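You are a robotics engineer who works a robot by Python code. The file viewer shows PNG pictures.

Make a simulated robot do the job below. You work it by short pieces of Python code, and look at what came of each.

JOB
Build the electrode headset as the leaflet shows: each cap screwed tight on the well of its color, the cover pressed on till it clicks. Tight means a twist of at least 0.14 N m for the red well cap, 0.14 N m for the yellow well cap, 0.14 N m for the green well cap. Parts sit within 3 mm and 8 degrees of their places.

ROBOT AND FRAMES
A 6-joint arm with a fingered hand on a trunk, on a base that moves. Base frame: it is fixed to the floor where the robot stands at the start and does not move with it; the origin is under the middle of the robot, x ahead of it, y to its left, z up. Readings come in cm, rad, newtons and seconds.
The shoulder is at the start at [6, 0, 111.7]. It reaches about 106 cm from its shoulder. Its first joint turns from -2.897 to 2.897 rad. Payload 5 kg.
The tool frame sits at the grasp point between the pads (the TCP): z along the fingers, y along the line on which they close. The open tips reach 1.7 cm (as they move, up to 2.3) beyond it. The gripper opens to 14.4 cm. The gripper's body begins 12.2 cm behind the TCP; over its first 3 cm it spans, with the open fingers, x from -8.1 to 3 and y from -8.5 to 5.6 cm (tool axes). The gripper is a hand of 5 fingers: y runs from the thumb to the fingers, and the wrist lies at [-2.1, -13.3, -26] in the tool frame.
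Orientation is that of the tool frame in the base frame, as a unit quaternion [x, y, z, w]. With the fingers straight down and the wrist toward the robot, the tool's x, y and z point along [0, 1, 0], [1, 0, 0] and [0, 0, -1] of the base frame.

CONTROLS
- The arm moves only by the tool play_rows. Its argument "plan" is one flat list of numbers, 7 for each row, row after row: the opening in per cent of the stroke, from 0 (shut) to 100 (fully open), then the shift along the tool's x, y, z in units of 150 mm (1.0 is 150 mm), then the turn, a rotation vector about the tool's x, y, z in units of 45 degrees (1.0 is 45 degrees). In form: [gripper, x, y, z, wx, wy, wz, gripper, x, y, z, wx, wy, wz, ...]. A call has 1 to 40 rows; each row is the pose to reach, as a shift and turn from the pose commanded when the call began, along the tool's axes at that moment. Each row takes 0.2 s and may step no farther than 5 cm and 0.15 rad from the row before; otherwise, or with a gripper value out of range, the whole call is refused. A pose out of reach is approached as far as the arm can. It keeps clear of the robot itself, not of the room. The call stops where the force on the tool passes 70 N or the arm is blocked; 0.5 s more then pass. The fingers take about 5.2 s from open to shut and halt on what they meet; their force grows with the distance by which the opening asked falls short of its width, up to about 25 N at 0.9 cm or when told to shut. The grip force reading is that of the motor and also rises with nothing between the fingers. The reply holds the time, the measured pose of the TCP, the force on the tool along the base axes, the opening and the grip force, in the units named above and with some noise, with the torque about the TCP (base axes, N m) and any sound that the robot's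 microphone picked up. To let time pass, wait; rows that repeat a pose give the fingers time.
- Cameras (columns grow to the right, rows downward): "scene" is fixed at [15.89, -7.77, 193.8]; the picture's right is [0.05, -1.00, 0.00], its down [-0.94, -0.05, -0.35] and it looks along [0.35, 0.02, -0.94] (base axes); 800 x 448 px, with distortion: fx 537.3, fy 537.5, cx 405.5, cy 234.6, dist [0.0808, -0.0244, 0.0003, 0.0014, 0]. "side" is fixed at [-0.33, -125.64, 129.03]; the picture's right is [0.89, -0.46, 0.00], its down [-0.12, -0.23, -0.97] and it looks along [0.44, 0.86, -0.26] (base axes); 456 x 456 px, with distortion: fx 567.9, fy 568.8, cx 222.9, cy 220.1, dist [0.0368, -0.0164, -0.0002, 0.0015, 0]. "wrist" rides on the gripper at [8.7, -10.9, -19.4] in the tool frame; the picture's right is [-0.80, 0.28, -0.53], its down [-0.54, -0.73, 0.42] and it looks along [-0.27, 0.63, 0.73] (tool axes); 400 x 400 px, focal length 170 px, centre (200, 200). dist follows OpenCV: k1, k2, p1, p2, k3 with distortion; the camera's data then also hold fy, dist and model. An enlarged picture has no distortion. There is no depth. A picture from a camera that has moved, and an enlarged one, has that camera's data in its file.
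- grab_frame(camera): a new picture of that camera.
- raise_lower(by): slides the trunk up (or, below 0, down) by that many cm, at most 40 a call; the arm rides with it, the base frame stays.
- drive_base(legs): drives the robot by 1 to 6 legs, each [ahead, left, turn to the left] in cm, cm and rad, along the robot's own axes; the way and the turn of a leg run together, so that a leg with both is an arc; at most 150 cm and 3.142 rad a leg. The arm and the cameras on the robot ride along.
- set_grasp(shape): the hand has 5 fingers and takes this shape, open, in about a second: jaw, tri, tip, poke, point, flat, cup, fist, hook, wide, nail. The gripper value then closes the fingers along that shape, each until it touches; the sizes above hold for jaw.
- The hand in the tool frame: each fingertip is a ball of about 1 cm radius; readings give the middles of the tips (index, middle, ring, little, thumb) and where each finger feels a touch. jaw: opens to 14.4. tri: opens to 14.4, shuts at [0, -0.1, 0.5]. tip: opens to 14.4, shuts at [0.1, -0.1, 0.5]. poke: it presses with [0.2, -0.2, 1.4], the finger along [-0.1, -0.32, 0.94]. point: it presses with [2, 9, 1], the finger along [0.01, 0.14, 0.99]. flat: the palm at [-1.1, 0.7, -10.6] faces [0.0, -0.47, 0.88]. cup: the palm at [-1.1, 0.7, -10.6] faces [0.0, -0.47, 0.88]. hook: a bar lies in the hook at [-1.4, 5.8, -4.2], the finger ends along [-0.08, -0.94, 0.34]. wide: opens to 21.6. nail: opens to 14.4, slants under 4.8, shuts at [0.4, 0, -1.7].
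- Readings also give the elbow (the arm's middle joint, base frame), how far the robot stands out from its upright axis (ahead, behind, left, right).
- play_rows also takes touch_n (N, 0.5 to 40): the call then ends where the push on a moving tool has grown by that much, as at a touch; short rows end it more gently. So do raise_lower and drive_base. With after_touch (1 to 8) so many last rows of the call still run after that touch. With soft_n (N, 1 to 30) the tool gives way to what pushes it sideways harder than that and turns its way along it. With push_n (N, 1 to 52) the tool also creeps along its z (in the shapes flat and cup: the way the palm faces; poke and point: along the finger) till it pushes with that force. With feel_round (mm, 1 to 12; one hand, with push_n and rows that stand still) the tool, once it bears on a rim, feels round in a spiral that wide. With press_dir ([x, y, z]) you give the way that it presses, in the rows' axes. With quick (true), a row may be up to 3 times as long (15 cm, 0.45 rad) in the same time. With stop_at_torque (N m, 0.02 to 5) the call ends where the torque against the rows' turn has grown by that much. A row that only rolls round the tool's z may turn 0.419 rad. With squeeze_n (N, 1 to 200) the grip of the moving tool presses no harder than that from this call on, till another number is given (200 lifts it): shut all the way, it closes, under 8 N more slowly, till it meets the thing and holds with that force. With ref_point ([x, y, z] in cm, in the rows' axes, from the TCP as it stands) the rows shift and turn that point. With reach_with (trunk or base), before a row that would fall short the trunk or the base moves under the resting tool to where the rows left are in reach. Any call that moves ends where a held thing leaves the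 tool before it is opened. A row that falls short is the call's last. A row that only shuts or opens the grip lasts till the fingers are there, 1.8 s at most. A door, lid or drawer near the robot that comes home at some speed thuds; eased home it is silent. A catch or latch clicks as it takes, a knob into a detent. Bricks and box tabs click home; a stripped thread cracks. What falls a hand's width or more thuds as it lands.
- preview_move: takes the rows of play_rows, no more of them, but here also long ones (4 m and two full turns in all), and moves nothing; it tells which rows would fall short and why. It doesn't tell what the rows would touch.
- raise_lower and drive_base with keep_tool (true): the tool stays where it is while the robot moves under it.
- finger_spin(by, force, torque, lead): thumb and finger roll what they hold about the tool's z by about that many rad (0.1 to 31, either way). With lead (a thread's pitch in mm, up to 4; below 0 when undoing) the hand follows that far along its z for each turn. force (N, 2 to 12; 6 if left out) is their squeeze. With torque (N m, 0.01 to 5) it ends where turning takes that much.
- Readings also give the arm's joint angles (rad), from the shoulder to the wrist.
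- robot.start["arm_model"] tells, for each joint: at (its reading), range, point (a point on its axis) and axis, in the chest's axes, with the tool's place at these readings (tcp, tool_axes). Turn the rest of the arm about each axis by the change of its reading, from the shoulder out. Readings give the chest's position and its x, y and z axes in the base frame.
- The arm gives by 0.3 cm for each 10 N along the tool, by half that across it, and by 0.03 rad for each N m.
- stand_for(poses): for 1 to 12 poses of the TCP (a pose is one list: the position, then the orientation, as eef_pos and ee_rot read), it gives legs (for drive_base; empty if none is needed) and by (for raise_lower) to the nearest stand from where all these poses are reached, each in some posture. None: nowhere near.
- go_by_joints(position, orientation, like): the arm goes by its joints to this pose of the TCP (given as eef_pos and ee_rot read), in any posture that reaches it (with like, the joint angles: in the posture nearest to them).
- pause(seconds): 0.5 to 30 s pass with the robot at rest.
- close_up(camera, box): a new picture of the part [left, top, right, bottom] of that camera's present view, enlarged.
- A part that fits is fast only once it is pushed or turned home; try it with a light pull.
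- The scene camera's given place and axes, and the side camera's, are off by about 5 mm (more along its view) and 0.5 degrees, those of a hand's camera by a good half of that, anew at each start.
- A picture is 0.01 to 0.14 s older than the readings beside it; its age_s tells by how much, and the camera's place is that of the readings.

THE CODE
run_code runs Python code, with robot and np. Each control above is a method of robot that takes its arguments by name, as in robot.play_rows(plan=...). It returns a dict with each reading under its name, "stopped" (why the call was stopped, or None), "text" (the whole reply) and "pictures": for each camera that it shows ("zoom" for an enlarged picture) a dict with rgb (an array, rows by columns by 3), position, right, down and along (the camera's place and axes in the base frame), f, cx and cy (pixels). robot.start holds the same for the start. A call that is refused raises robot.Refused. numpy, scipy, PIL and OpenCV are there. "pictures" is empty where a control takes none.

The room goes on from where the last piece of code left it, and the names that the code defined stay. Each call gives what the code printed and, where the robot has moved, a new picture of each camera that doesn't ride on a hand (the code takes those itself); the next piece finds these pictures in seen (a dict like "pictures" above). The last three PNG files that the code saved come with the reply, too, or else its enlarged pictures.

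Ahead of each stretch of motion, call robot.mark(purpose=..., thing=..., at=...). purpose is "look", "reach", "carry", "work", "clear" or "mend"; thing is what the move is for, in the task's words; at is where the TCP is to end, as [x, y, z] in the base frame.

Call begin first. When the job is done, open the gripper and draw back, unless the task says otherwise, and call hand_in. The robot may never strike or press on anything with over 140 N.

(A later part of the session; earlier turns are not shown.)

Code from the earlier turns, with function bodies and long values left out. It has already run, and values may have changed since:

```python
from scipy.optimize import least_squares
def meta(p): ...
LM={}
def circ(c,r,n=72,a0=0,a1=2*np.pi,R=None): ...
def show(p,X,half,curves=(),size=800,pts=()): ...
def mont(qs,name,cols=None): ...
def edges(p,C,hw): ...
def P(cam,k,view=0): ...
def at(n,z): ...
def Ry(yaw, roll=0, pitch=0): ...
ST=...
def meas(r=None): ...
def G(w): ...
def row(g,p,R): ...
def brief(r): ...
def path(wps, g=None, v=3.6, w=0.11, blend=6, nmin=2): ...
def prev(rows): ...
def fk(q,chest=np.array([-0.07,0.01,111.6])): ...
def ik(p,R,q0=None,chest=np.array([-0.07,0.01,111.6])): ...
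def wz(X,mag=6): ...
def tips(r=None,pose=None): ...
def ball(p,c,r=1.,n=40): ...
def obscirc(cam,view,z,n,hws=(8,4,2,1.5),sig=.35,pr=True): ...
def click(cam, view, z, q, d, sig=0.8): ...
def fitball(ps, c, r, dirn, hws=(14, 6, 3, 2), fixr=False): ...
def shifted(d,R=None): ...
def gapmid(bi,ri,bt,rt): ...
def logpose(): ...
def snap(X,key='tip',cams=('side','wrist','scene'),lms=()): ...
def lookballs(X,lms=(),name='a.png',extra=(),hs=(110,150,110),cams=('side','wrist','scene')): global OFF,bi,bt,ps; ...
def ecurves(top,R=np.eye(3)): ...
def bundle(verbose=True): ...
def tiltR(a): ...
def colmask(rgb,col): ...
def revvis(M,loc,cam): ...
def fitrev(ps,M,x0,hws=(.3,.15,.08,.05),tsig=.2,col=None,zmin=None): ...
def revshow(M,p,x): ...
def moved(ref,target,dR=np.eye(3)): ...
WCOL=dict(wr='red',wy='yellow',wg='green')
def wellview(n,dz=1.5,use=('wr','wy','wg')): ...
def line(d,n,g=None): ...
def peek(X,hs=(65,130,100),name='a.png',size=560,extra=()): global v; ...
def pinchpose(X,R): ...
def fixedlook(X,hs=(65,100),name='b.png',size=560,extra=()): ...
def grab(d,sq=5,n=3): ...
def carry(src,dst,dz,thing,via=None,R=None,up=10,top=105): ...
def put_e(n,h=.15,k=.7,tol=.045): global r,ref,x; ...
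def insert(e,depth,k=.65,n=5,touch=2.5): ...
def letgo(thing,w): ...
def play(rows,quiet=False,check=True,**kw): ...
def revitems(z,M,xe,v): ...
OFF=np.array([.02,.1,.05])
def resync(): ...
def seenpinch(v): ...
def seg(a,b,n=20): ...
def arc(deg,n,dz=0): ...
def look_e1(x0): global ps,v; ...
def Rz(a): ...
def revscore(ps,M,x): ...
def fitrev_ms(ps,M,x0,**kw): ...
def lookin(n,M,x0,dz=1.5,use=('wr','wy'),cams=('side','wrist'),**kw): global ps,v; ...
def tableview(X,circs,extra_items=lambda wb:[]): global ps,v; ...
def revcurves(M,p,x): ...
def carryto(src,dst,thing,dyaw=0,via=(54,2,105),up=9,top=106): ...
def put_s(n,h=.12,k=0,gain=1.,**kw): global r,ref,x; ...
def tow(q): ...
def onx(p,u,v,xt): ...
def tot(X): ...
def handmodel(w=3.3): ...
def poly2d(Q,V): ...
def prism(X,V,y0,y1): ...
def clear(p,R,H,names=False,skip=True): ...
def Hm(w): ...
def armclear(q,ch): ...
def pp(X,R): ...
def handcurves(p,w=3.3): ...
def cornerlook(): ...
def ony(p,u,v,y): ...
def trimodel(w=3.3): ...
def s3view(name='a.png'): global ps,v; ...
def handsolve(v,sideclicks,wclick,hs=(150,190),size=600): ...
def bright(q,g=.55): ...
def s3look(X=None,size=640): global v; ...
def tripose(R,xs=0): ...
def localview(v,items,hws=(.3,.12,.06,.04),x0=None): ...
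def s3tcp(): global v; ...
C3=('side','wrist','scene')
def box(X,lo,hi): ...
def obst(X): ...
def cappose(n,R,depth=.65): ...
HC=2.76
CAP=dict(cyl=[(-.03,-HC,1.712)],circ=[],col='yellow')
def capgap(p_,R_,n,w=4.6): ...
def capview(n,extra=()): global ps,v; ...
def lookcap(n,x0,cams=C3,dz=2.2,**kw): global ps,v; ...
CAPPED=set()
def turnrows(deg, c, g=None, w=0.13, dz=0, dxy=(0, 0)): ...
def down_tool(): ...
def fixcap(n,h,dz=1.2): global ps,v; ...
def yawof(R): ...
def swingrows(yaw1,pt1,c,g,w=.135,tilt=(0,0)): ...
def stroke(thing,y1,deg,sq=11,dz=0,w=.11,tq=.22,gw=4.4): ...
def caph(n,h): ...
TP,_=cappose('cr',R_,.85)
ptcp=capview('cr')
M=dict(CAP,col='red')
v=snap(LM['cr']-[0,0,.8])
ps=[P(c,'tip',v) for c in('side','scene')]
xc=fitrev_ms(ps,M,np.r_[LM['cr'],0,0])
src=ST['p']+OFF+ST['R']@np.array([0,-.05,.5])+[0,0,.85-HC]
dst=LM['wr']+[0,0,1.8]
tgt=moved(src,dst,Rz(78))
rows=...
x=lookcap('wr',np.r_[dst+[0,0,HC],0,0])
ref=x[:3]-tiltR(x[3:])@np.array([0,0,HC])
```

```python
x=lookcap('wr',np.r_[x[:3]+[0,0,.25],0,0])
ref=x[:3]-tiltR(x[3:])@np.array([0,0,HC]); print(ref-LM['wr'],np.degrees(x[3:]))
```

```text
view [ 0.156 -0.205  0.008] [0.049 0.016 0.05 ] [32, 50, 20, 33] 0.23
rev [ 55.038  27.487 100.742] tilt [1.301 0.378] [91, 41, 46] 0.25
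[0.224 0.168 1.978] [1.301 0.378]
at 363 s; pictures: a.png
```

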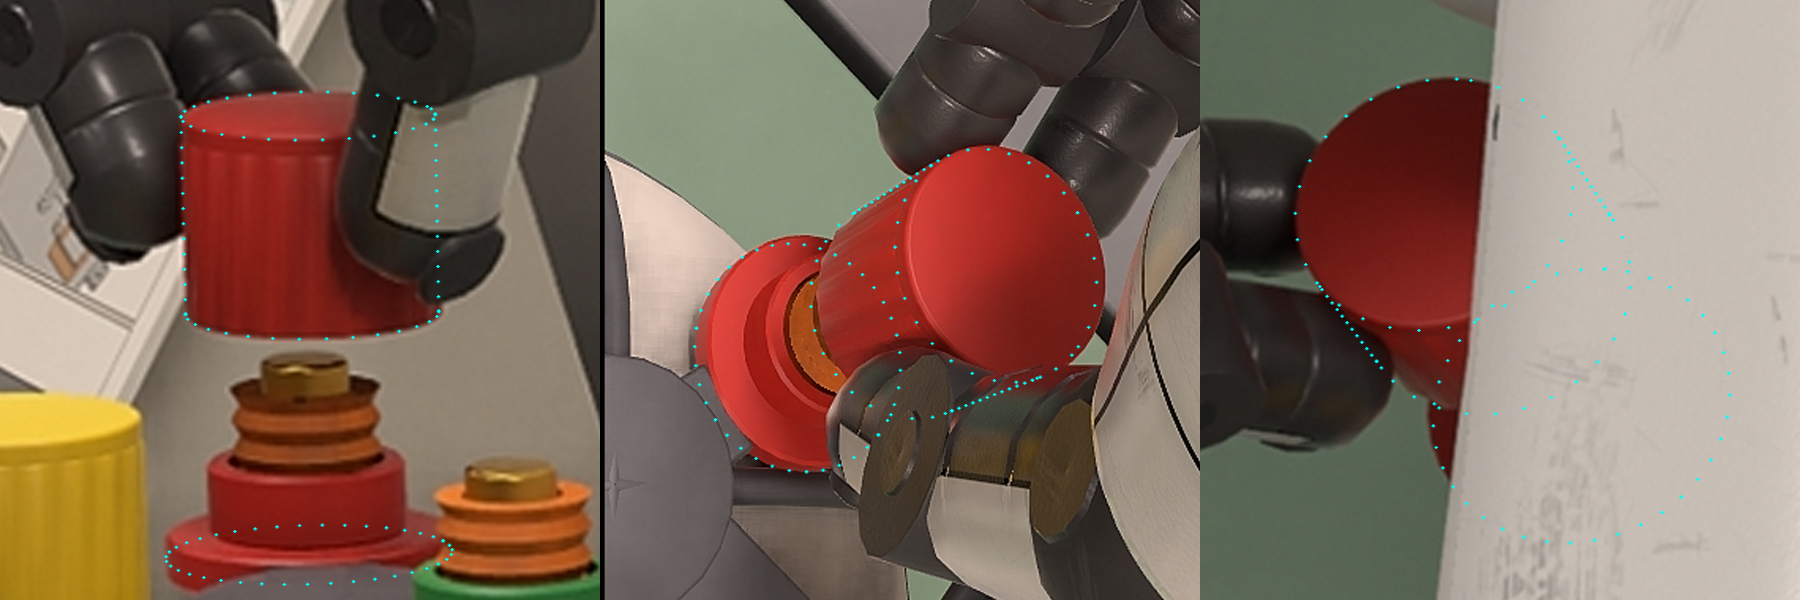

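```python
e=x[:3]-[0,0,HC]-LM['wr']; e[:2]=(e[:2]+(ref-LM['wr'])[:2])/2
d=np.r_[-e[:2]*.85,.45-e[2]]
robot.mark(purpose='carry',thing='red well cap',at=list(ST['p']+d-[0,0,.8]))
r=play(path([(ST['p']+d*[1,1,.55],ST['R']),(ST['p']+d,ST['R'])],v=.7,nmin=3))
x=lookcap('wr',np.r_[LM['wr']+[0,0,.5+HC],0,0],dz=1.8)
ref=x[:3]-tiltR(x[3:])@np.array([0,0,HC]); print(ref-LM['wr'],np.degrees(x[3:]))
```

```text
t 364.3 pos [54.62, 27.04, 98.87] q [-0.152, 0.988, 0.004, -0.002] F [0.0, -0.5, -0.2] T [-0.01, -0.04, 0.01] w 2.52 gf 7.0 stopped None
  tips [[1.24, 2.16, 0.64], [-0.01, -2.62, 0.35]] q [-0.042, 0.379, 0.0, 1.049, -0.234, 2.37, -2.606] {'touch': [[0.63, 1.45, 0.61], [-0.99, 1.53, 0.5], None, None, [-0.02, -1.74, 0.39]], "joints allow a turn about the tool's z of": [3.491, -0.175]}
view [-0.072 -0.028  0.202] [ 0.04  -0.003  0.677] [33, 44, 43, 2] 0.45
rev [54.766 27.29  99.302] tilt [1.374 0.106] [94, 44, 50] 0.34
[-0.034 -0.026  0.538] [1.374 0.106]
at 364 s; pictures: scene, side, a.png
```

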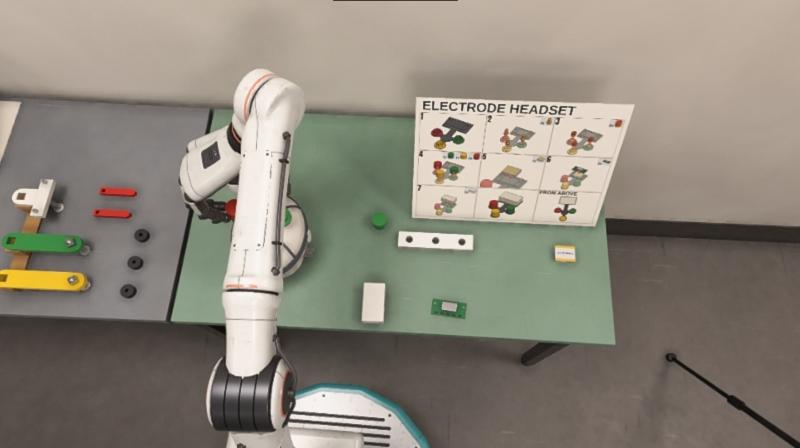

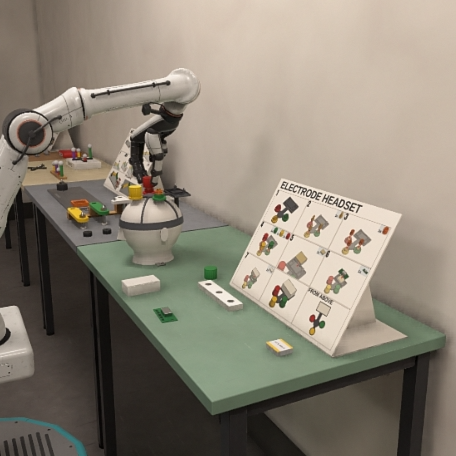

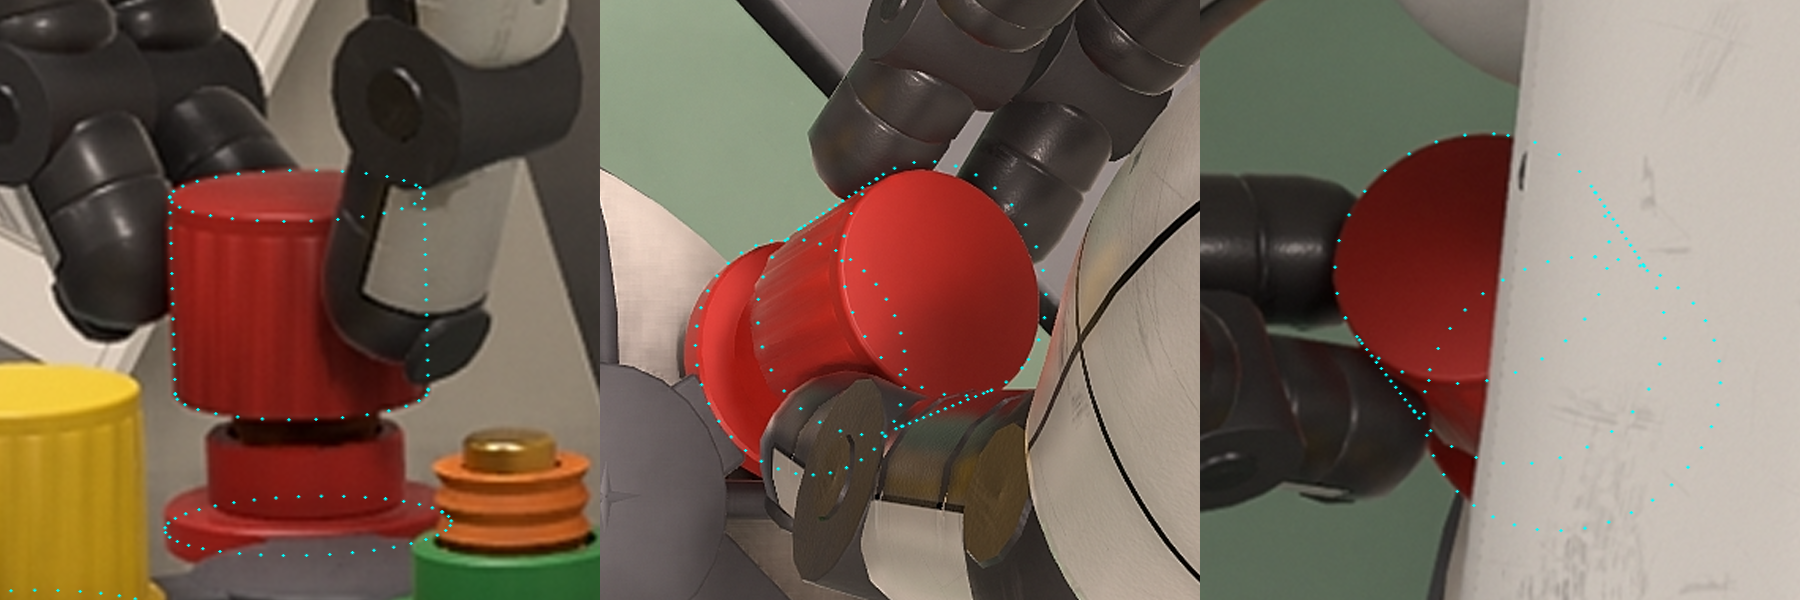

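```python
r=insert(np.array([-.03,-.07,0]),1.2,k=.4,n=7,touch=2.5)
caph('wr',-.37)
def mkplan(rows):
    out=[];last=np.zeros(3)
    for g,p,R in rows:
        a=np.array(row(g,p,R)); w=a[4:]; n=np.linalg.norm(w)
        if n>1e-6:
            alt=w*(1-8/n)
            if np.linalg.norm(alt-last)<np.linalg.norm(w-last): w=alt
        a[4:]=w; last=w.copy(); out+=[float(k) for k in a]
    return out
def prev(rows):
    r=robot.preview_move(plan=mkplan(rows)); print(r['text']); return r
def play(rows,quiet=False,check=True,**kw):
    plan=mkplan(rows)
    if check:
        t=robot.preview_move(plan=plan)['text']
        if not t.startswith('every row is in reach'): raise RuntimeError(t)
    r=robot.play_rows(plan=plan,**kw); ST['r']=r; ST['g']=rows[-1][0]
    if r['stopped'] or 'push_n' in kw or 'soft_n' in kw or any('out of reach' in k for k in r): ST['p'],ST['R']=meas(r); quiet=False
    else: ST['p'],ST['R']=np.array(rows[-1][1],float),rows[-1][2]
    if not quiet: brief(r)
    return r
CT=np.array([0,-.02,.5]); rows=turnrows(187,CT,w=.12); print(len(rows)); prev(rows); print(np.array(mkplan(rows)).reshape(-1,7)[-5:])
```

```text
t 366.3 pos [54.68, 27.06, 98.06] q [-0.152, 0.988, 0.003, -0.001] F [0.0, -2.8, 0.4] T [0.02, -0.01, -0.01] w 2.56 gf 7.3 stopped stopped in row 8: the force on the tool changed by as much as was asked; the commanded pose now lies on the row's line, as far along as the tool got
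  tips [[1.18, 1.97, 0.55], [-0.01, -2.62, 0.35]] q [-0.044, 0.374, 0.0, 1.079, -0.213, 2.334, -2.594] {'touch': [[0.73, 1.41, 0.64], [-1.01, 1.47, 0.47], None, None, [0.01, -1.7, 0.44]], "joints allow a turn about the tool's z of": [3.491, -0.175], 'stopped in row 8': "the force on the tool changed by as much as was asked; the commanded pose now lies on the row's line, as far along as the tool got"}
rev [54.776 27.363 98.411] tilt [0.837 0.026] [92, 50] 0.24
bottom [-0.021  0.021 -0.354] [0.837 0.026]
height on axis -0.359
30
every row is in reach
fingertips at the last pose, as now bent (base frame): [[56.3, 25.4, 97.3], [53.9, 24.6, 97.4], [51.2, 27.1, 107.1], [49.4, 27.0, 107.9], [54.3, 29.7, 97.5]]
[[ 0.    -0.    -0.002 -0.    -0.004 -0.023  3.71 ]
 [ 0.    -0.    -0.002 -0.    -0.004 -0.024  3.859]
 [ 0.     0.    -0.002 -0.    -0.004 -0.025  4.007]
 [ 0.     0.    -0.002 -0.    -0.004 -0.026  4.106]
 [ 0.     0.    -0.002 -0.    -0.004 -0.026  4.155]]
at 366 s; pictures: scene, side, a.png
```

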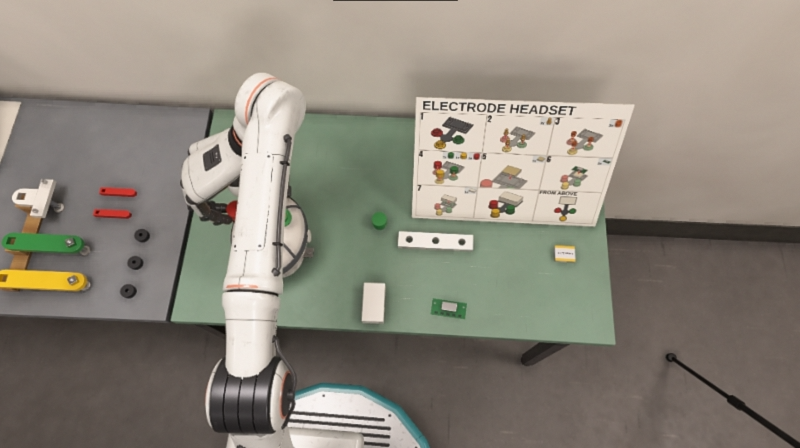

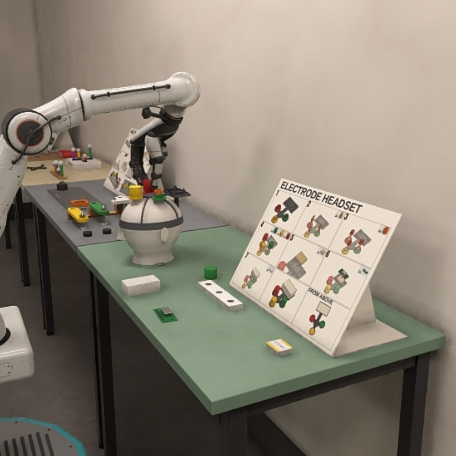

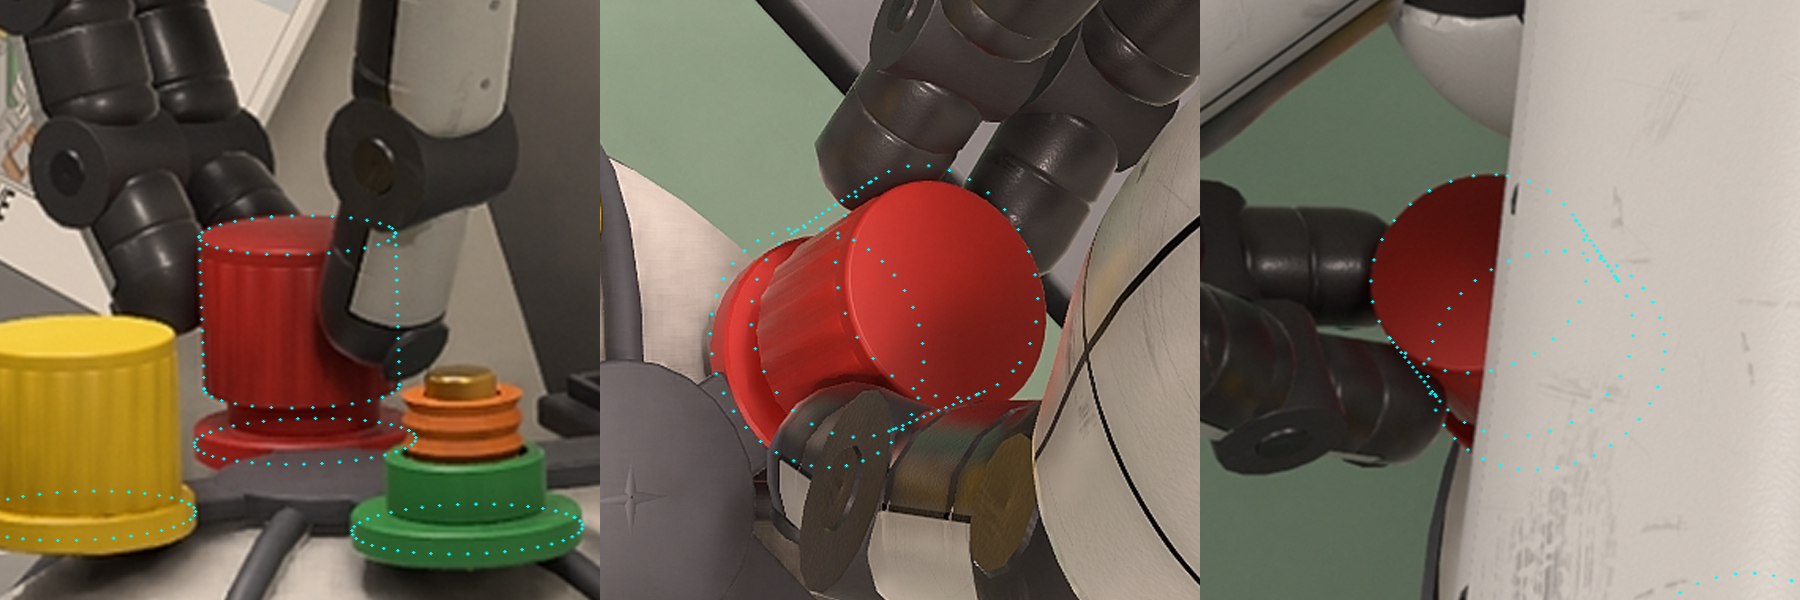

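```python
def turnrows(deg,c,g=None,w=.13,dz=0,dxy=(0,0)):
    p0,R0_=ST['p'].copy(),ST['R'].copy(); pt=p0+R0_@np.array(c); a=abs(np.radians(deg)); n=2
    while True:
        k=np.arange(n); sp=np.minimum(1,np.minimum((k+1)/3,(n-k)/3))
        if a*sp.max()/sp.sum()<=w: break
        n+=1
    out=[]
    for u in np.cumsum(sp)/sp.sum():
        R=Rz(-deg*u)@R0_; out.append((ST['g'] if g is None else g,pt-R@np.array(c)+np.r_[np.array(dxy)*min(1,u*4),dz*u],R))
    return out
def capcentre():
    T=np.array(ST['r']['fingertips'])[[0,1,4],:2]
    return least_squares(lambda a:np.linalg.norm(T-a[:2],axis=1)-a[2]-np.array([0,0,.1]),[0,0,2.55]).x
print(ST['r']['fingertips'],capcentre())
CT=np.array([-.2,-.02,.5]); rows=turnrows(187,CT,w=.11,dxy=(0,-.07))
robot.mark(purpose='work',thing='red well cap',at=list(rows[-1][1]))
r=play(rows+[rows[-1]]*2,push_n=2.5,press_dir=down_tool(),stop_at_torque=.22,squeeze_n=8); print(yawof(ST['R']),capcentre())
caph('wr',-.47)
```

```text
[[1.18, 1.97, 0.55], [-1.3, 2.27, 0.47], [-3.49, -0.58, -9.16], [-5.25, -0.75, -10.02], [-0.01, -2.62, 0.35]] [-0.321 -0.035  2.504]
t 373.3 pos [55.03, 27.16, 97.83] q [0.996, 0.092, 0.0, 0.003] F [2.9, 2.1, 3.6] T [0.03, -0.01, 0.06] w 2.48 gf 7.6 stopped None
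  tips [[1.28, 2.08, 0.6], [-0.01, -2.62, 0.35]] q [-0.541, 0.251, 0.0, 1.248, -1.477, 2.3, 0.951] {'mean force': [1.2, 1.82, 3.69], 'touch': [[0.81, 1.45, 0.65], [-0.99, 1.38, 0.6], None, None, [0.05, -1.62, 0.37]], "joints allow a turn about the tool's z of": [0.349, -3.491]}
-79.44518783418562 [-0.122 -0.008  2.515]
rev [54.747 27.355 98.307] tilt [ 0.843 -0.401] [93, 5] 0.23
bottom [-0.029  0.014 -0.457] [ 0.843 -0.401]
height on axis -0.466
at 373 s; pictures: scene, side, a.png
```

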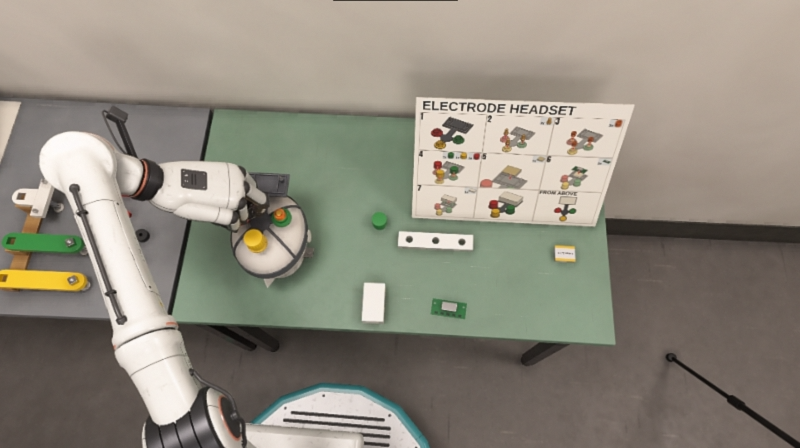

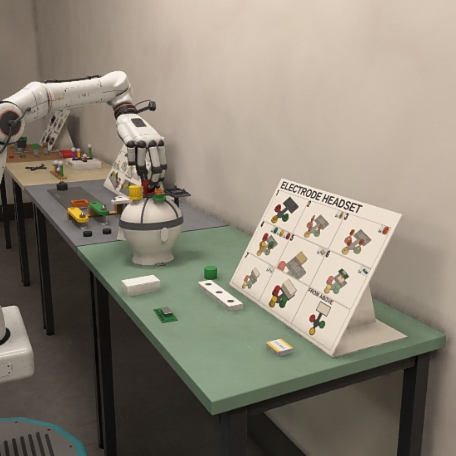

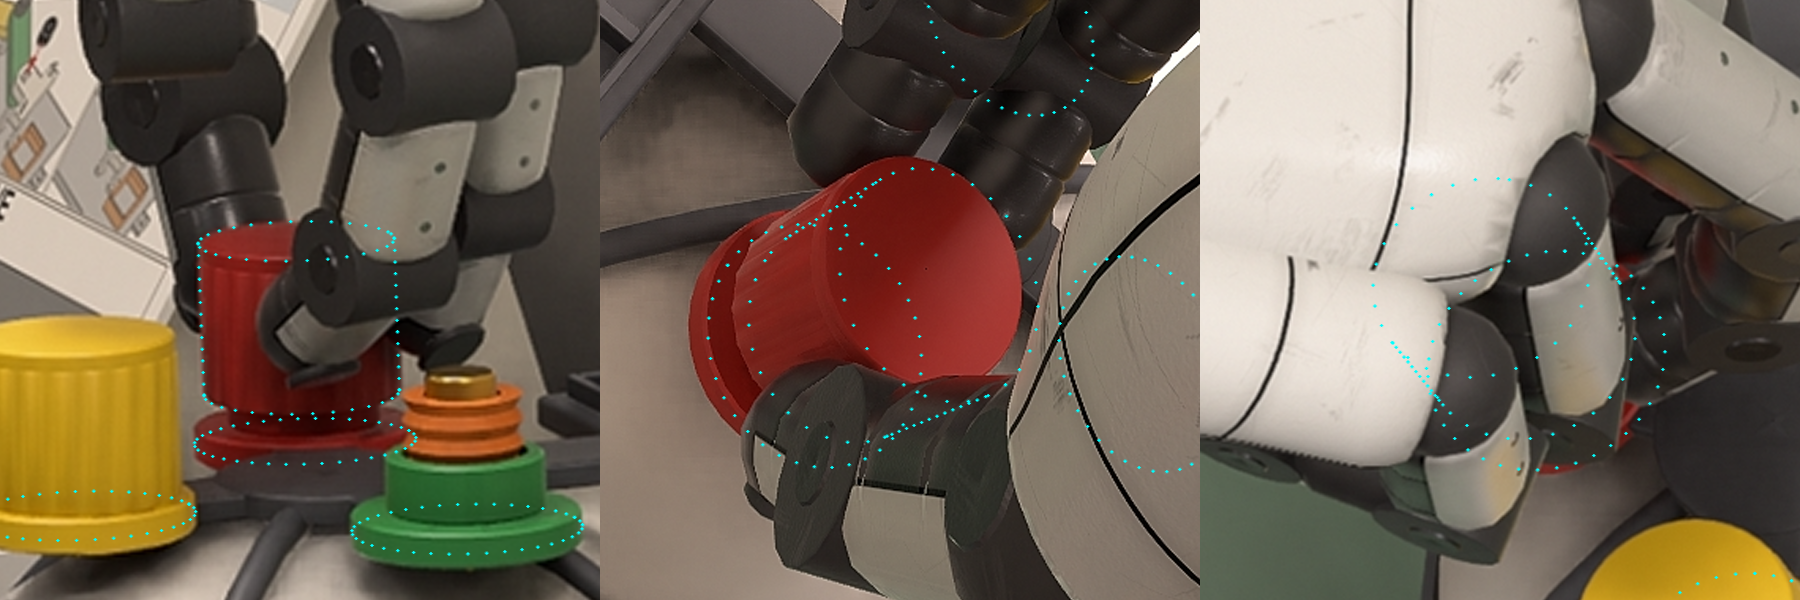

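```python
def stroke(n,thing,y1,deg,h,sq=11,w=.12,tq=.22,gw=4.3,lift=.8,k=.8):
    pt=ST['p']+ST['R']@CT; ax=np.r_[AX,LM[n][2]+HC+h-.92]; pt=pt+k*(ax-pt)
    sw=swingrows(y1,pt,CT,G(gw),w=.14); m=len(sw)
    sm=lambda u:(lambda t:t*t*(3-2*t))(np.clip(u,0,1))
    sw=[(g,p+[0,0,lift*min(sm((i+1)/5),sm((m-1-i)/5))],R) for i,(g,p,R) in enumerate(sw)]
    rows=[(G(gw),ST['p'],ST['R'])]+sw
    robot.mark(purpose='reach',thing=thing,at=list(rows[-1][1]))
    r=play(rows+[(0,)+rows[-1][1:]]*2,squeeze_n=sq); mp,mR=meas(); ST['p'],ST['R']=(mp+ST['p'])/2,mR
    F=np.array(r['mean force']); print('  centre',capcentre())
    assert np.linalg.norm(F)<6 and 2.3<r['grip_width']<3.1
    rows=turnrows(deg,CT,w=w,dxy=F[:2]*.015)
    robot.mark(purpose='work',thing=thing,at=list(rows[-1][1]))
    r=play(rows+[rows[-1]]*2,push_n=2,press_dir=down_tool(),stop_at_torque=tq); print('yaw',yawof(ST['R']),'centre',capcentre()); return r
AX=np.array([54.95,27.14]); CT=np.array([0,.12,.5])
r=stroke('wr','red well cap',107,186,-.466)
caph('wr',-.57)
```

```text
t 382.7 pos [55.01, 26.96, 97.74] q [-0.146, 0.989, 0.003, 0.0] F [-0.3, 0.8, 0.3] T [-0.04, -0.03, -0.04] w 2.68 gf 10.7 stopped None
  tips [[1.36, 2.4, 0.57], [0.08, -2.41, 0.4]] q [-0.044, 0.374, 0.0, 1.082, -0.204, 2.314, -2.576] {'mean force': [0.08, 1.07, 0.11], 'touch': [[0.92, 1.6, 0.6], [-0.73, 1.61, 0.55], None, None, [0.05, -1.43, 0.44]], "joints allow a turn about the tool's z of": [3.491, -0.175]}
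  centre [0.192 0.189 2.501]
t 389.4 pos [54.84, 27.33, 97.56] q [0.995, 0.099, -0.001, 0.008] F [-1.2, 0.3, 0.8] T [0.04, 0.0, 0.03] w 2.68 gf 11.4 stopped None
  tips [[1.26, 2.21, 0.53], [0.02, -2.5, 0.39]] q [-0.548, 0.244, 0.0, 1.265, -1.477, 2.286, 0.958] {'mean force': [-2.46, 0.2, 3.05], 'touch': [[0.78, 1.58, 0.48], [-0.89, 1.61, 0.44], None, None, [-0.01, -1.6, 0.4]], "joints allow a turn about the tool's z of": [0.349, -3.491]}
yaw -78.63583011945278 centre [-0.112  0.107  2.511]
rev [54.754 27.346 98.209] tilt [ 0.799 -0.426] [87, 6] 0.24
bottom [-0.021  0.002 -0.555] [ 0.799 -0.426]
height on axis -0.565
at 389 s; pictures: scene, side, a.png
```

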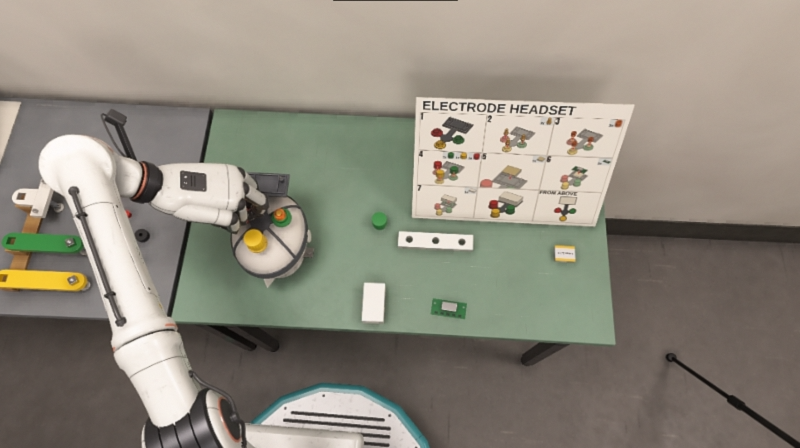

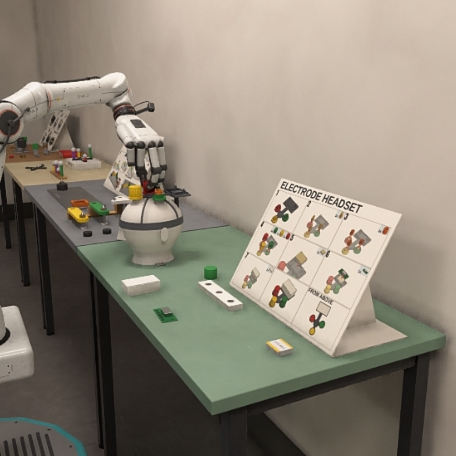

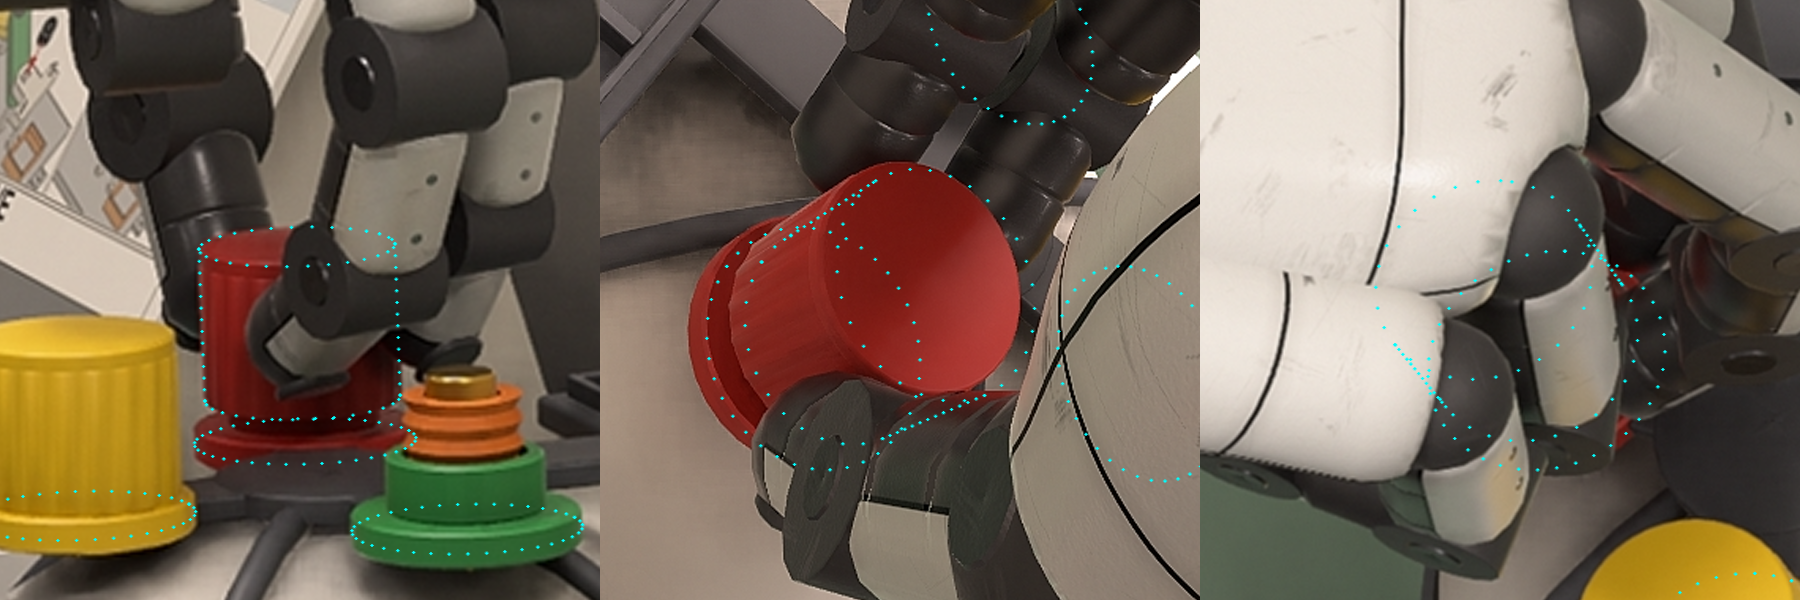

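```python
AX=np.array([54.88,27.14])
h=-.565
for i in range(3):
    r=stroke('wr','red well cap',107,186,h+.08); h-=.102
    if r['stopped'] or np.linalg.norm(r['mean force'][:2])>8: break
caph('wr',h)
```

```text
t 397.7 pos [55.0, 27.09, 97.67] q [-0.147, 0.989, 0.002, 0.001] F [-0.5, 1.2, -0.2] T [0.07, 0.03, 0.0] w 2.57 gf 10.9 stopped None
  tips [[1.11, 2.31, 0.63], [-0.02, -2.39, 0.37]] q [-0.044, 0.374, 0.0, 1.084, -0.201, 2.309, -2.574] {'mean force': [-0.23, 0.68, 0.17], 'touch': [[0.91, 1.55, 0.62], [-0.8, 1.65, 0.63], None, None, [0.06, -1.58, 0.42]], "joints allow a turn about the tool's z of": [3.491, -0.175]}
  centre [0.074 0.126 2.417]
t 404.3 pos [54.9, 27.28, 97.51] q [0.996, 0.095, 0.001, 0.002] F [-3.0, 0.4, 2.8] T [-0.01, 0.03, 0.04] w 2.66 gf 10.9 stopped None
  tips [[1.31, 2.33, 0.52], [-0.02, -2.39, 0.37]] q [-0.543, 0.241, 0.0, 1.269, -1.461, 2.279, 0.97] {'mean force': [-2.88, -0.31, 3.2], 'touch': [[0.9, 1.63, 0.46], [-0.78, 1.6, 0.45], None, None, [0.07, -1.55, 0.42]], "joints allow a turn about the tool's z of": [0.349, -3.491]}
yaw -79.10304793103535 centre [0.134 0.167 2.462]
t 413.1 pos [55.01, 27.02, 97.55] q [-0.147, 0.989, 0.001, -0.004] F [-2.0, 1.4, 0.4] T [0.02, 0.04, 0.02] w 2.76 gf 7.6 stopped None
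  tips [[1.16, 2.4, 0.49], [-0.02, -2.39, 0.37]] q [-0.045, 0.377, 0.0, 1.084, -0.211, 2.318, -2.576] {'mean force': [-0.74, 0.73, 0.18], 'touch': [[0.9, 1.58, 0.52], [-0.7, 1.67, 0.53], None, None, [-0.09, -1.52, 0.4]], "joints allow a turn about the tool's z of": [3.491, -0.175]}
  centre [-0.106  0.225  2.516]
t 419.9 pos [54.94, 27.23, 97.51] q [0.995, 0.095, 0.007, 0.001] F [1.0, -0.9, 2.2] T [0.02, -0.02, 0.01] w 2.5 gf 10.9 stopped None
  tips [[1.22, 2.29, 0.52], [-0.19, -2.43, 0.43]] q [-0.545, 0.232, 0.0, 1.283, -1.445, 2.258, 0.995] {'mean force': [0.91, 0.54, 2.23], 'touch': [[0.94, 1.56, 0.51], [-0.78, 1.69, 0.48], None, None, [-0.1, -1.53, 0.44]], "joints allow a turn about the tool's z of": [0.349, -3.491]}
yaw -79.09216222281749 centre [0.007 0.135 2.473]
t 428.1 pos [54.94, 26.9, 97.36] q [-0.147, 0.989, -0.002, -0.001] F [-0.5, 1.2, 0.8] T [0.05, 0.03, -0.01] w 2.76 gf 11.3 stopped None
  tips [[1.28, 2.39, 0.53], [0.17, -2.33, 0.43]] q [-0.045, 0.37, 0.0, 1.096, -0.204, 2.3, -2.571] {'mean force': [-0.08, 0.31, -0.3], 'touch': [[1.01, 1.6, 0.59], [-0.83, 1.82, 0.6], None, None, [-0.06, -1.52, 0.47]], "joints allow a turn about the tool's z of": [3.491, -0.175]}
  centre [-0.005  0.256  2.491]
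t 434.9 pos [54.92, 27.33, 97.22] q [0.995, 0.095, 0.002, -0.002] F [3.5, 1.7, 2.3] T [0.05, -0.06, 0.03] w 2.58 gf 11.3 stopped None
  tips [[1.23, 2.32, 0.45], [0.01, -2.37, 0.47]] q [-0.539, 0.236, 0.0, 1.279, -1.442, 2.262, 0.986] {'mean force': [2.94, 3.08, 2.77], 'touch': [[0.83, 1.49, 0.55], [-0.81, 1.56, 0.52], None, None, [-0.1, -1.6, 0.31]], "joints allow a turn about the tool's z of": [0.349, -3.491]}
yaw -79.09216222281749 centre [-0.003  0.191  2.461]
rev [54.703 27.23  97.92 ] tilt [ 1.028 -0.128] [68, 6] 0.23
bottom [-0.086 -0.102 -0.845] [ 1.028 -0.128]
height on axis -0.878
at 435 s; pictures: scene, side, a.png
```

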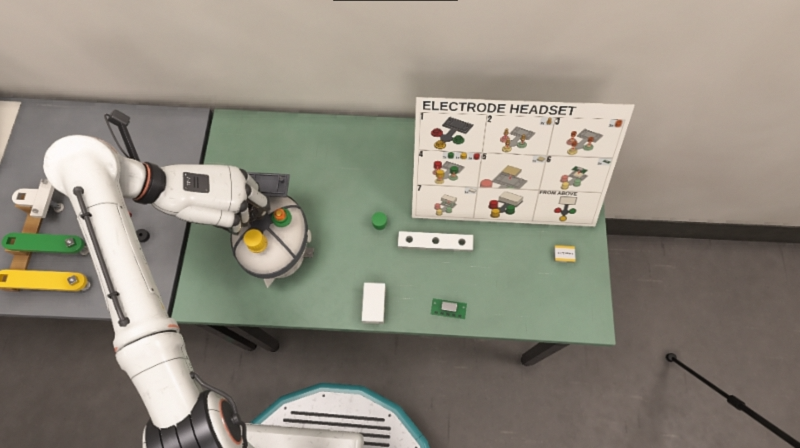

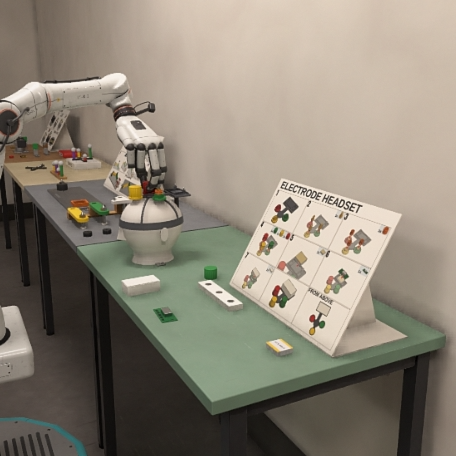

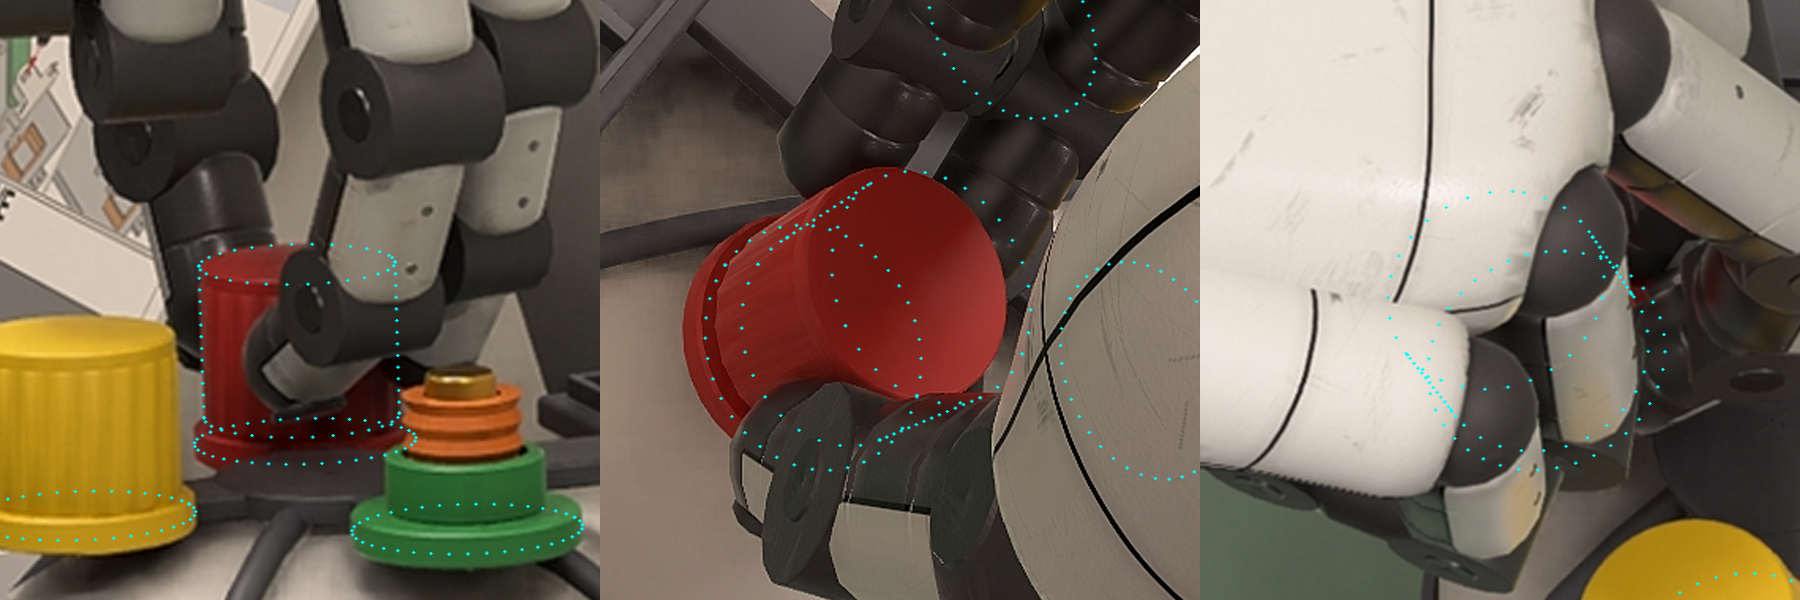

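```python
r=stroke('wr','red well cap',107,186,h+.1,sq=12,w=.094)
print([robot.pause(seconds=.5)['wrist_torque'] for i in range(1)])
caph('wr',-.96)
```

```text
t 444.3 pos [54.95, 26.96, 97.34] q [-0.147, 0.989, 0.0, -0.003] F [0.4, 0.5, 0.0] T [0.0, 0.04, -0.07] w 2.59 gf 8.2 stopped None
  tips [[1.28, 2.43, 0.67], [0.01, -2.37, 0.47]] q [-0.044, 0.37, 0.0, 1.098, -0.204, 2.306, -2.578] {'mean force': [0.35, 0.43, 0.14], 'touch': [[0.79, 1.67, 0.58], [-0.9, 1.75, 0.62], None, None, [-0.22, -1.53, 0.44]], "joints allow a turn about the tool's z of": [3.665, -0.175]}
  centre [-0.143  0.293  2.568]
t 452.1 pos [54.86, 27.23, 97.09] q [0.978, 0.208, 0.01, -0.001] F [-2.3, 0.6, -0.3] T [0.08, 0.02, 0.19] w 2.63 gf 12.4 stopped stopped in row 35: the torque grew by the amount asked; the commanded pose is now the measured one
  tips [[1.27, 2.38, 0.47], [-0.2, -2.42, 0.34]] q [-0.546, 0.129, 0.0, 1.419, -1.307, 1.997, 0.984] {'touch': [[0.86, 1.66, 0.51], [-0.91, 1.62, 0.47], None, None, [-0.22, -1.52, 0.34]], "joints allow a turn about the tool's z of": [0.524, -3.316], 'stopped in row 35': 'the torque grew by the amount asked; the commanded pose is now the measured one'}
yaw -65.98658338118507 centre [0.143 0.153 2.496]
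[[0.02, -0.01, 0.24]]
rev [54.132 25.578 98.181] tilt [ 0.677 -0.464] [81, 0] 0.23
bottom [-0.641 -1.772 -0.584] [ 0.677 -0.464]
height on axis -0.954
at 453 s; pictures: scene, side, a.png
```

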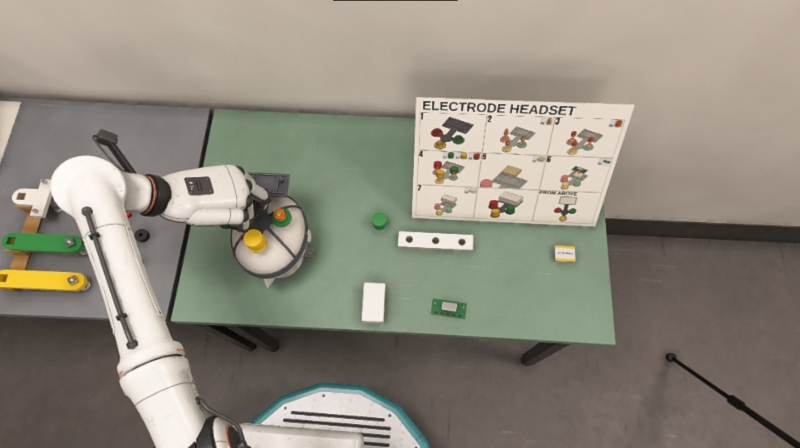

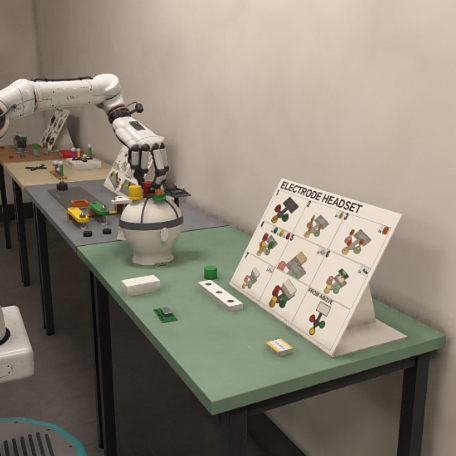

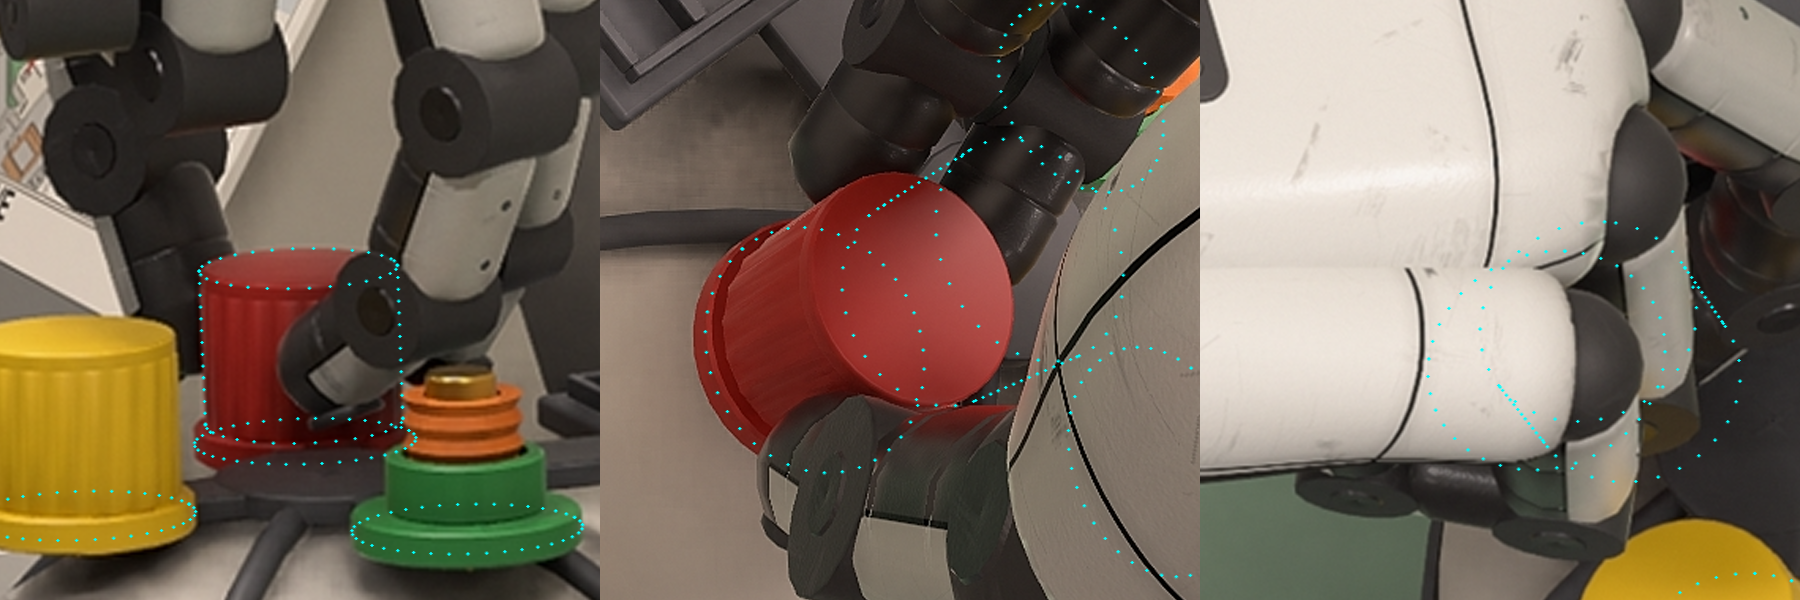

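```python
CAPPED.add('wr')
for yw in (-20,-10,0,10,20,60,75):
    p_,R_=cappose('cg',Ry(yw),.85); print(yw,clear(p_,R_,trimodel(5.4),True))
resync()
R_=Ry(0); TP,_=cappose('cg',R_,.85)
rows=path([(ST['p']+[0,0,8],ST['R']),(np.array([59,5,102.]),Ry(-15)),(TP+[0,0,11],R_),(TP-OFF+[0,0,.9],R_)],g=G(4.3),blend=8)
rows=[(G(4.3) if i<4 else G(5.6),p,R) for i,(g,p,R) in enumerate(rows)]
print(len(rows)); prev(rows)
print([clear(p,R,trimodel(5.4)) for g,p,R in rows])
```

```text
-20 {'wall': (22.03, 'mid'), 'leaf': (2.52, 'mid'), 'wedge': (9.82, 'little'), 'foot': (5.23, 'mid'), 'table': (4.08, 'mid'), 'tray': (0.98, 'cam'), 'head': (4.04, 'cam')}
-10 {'wall': (21.5, 'mid'), 'leaf': (2.61, 'ring'), 'wedge': (9.29, 'little'), 'foot': (5.89, 'mid'), 'table': (4.08, 'mid'), 'tray': (2.52, 'cam'), 'head': (5.1, 'cam')}
0 {'wall': (21.16, 'mid'), 'leaf': (2.71, 'little'), 'wedge': (9.02, 'little'), 'foot': (6.41, 'ring'), 'table': (4.08, 'mid'), 'tray': (4.39, 'cam'), 'head': (6.63, 'cam')}
10 {'wall': (21.04, 'mid'), 'leaf': (2.05, 'little'), 'wedge': (9.03, 'little'), 'foot': (6.73, 'ring'), 'table': (4.08, 'mid'), 'tray': (6.54, 'cam'), 'head': (8.48, 'cam')}
20 {'wall': (21.12, 'mid'), 'leaf': (1.76, 'little'), 'wedge': (9.32, 'little'), 'foot': (7.1, 'ring'), 'table': (4.08, 'mid'), 'tray': (8.9, 'cam'), 'head': (10.53, 'cam')}
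60 {'wall': (20.74, 'little'), 'leaf': (3.3, 'little'), 'wedge': (9.66, 'palm'), 'foot': (5.92, 'thumb'), 'table': (4.08, 'mid'), 'tray': (10.89, 'palm'), 'head': (8.46, 'idx')}
75 {'wall': (20.71, 'little'), 'leaf': (3.43, 'thumb'), 'wedge': (9.23, 'palm'), 'foot': (5.05, 'thumb'), 'table': (4.08, 'mid'), 'tray': (10.9, 'palm'), 'head': (7.56, 'idx')}
21
every row is in reach
fingertips at the last pose, as now bent (base frame): [[64.0, 2.7, 78.7], [64.0, 0.2, 78.7], [61.1, -2.2, 88.5], [60.9, -3.9, 89.2], [59.3, 1.2, 78.8]]
[-1.91, -0.23, 2.36, 4.37, 4.79, 4.41, 4.04, 3.67, 3.38, 4.56, 6.75, 8.68, 9.0, 9.0, 7.95, 6.32, 5.26, 4.24, 3.42, 2.99, 2.84]
at 453 s; pictures: scene, side
```

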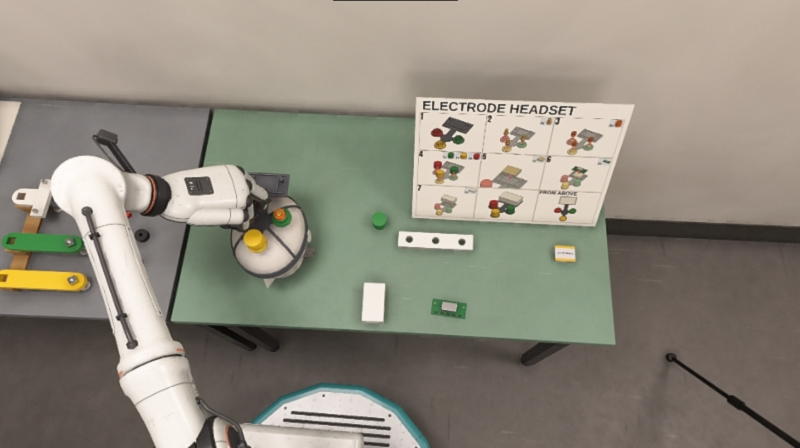

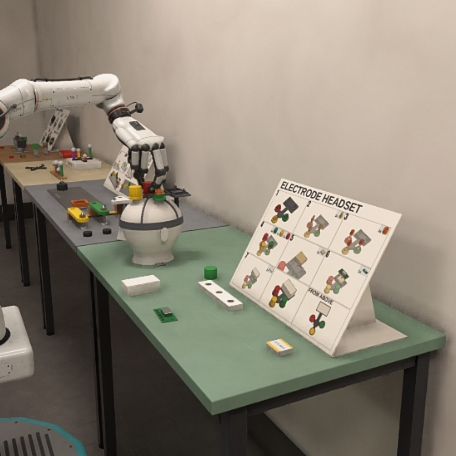

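```python
letgo('red well cap',4.3)
robot.mark(purpose='reach',thing='green well cap',at=list(TP))
r=play(rows+[rows[-1]])
ptcp=capview('cg'); print(TP-ptcp)
```

```text
t 459.4 pos [61.73, 1.33, 79.15] q [0.709, 0.705, -0.001, -0.001] F [0.1, -0.2, 0.5] T [0.01, -0.01, 0.0] w 5.42 gf 0.0 stopped None
  tips [[1.34, 3.85, 0.62], [0.02, -4.0, 0.44]] q [0.29, 0.106, 0.0, 1.885, 0.192, 0.646, -0.728] {"joints allow a turn about the tool's z of": [0.0, -1.745]}
view [-0.059 -0.025 -0.058] [ 0.036  0.012 -0.006] [56, 14, 18, 16] 0.29
[ 0.185  0.025 -0.837]
at 459 s; pictures: scene, side, a.png
```

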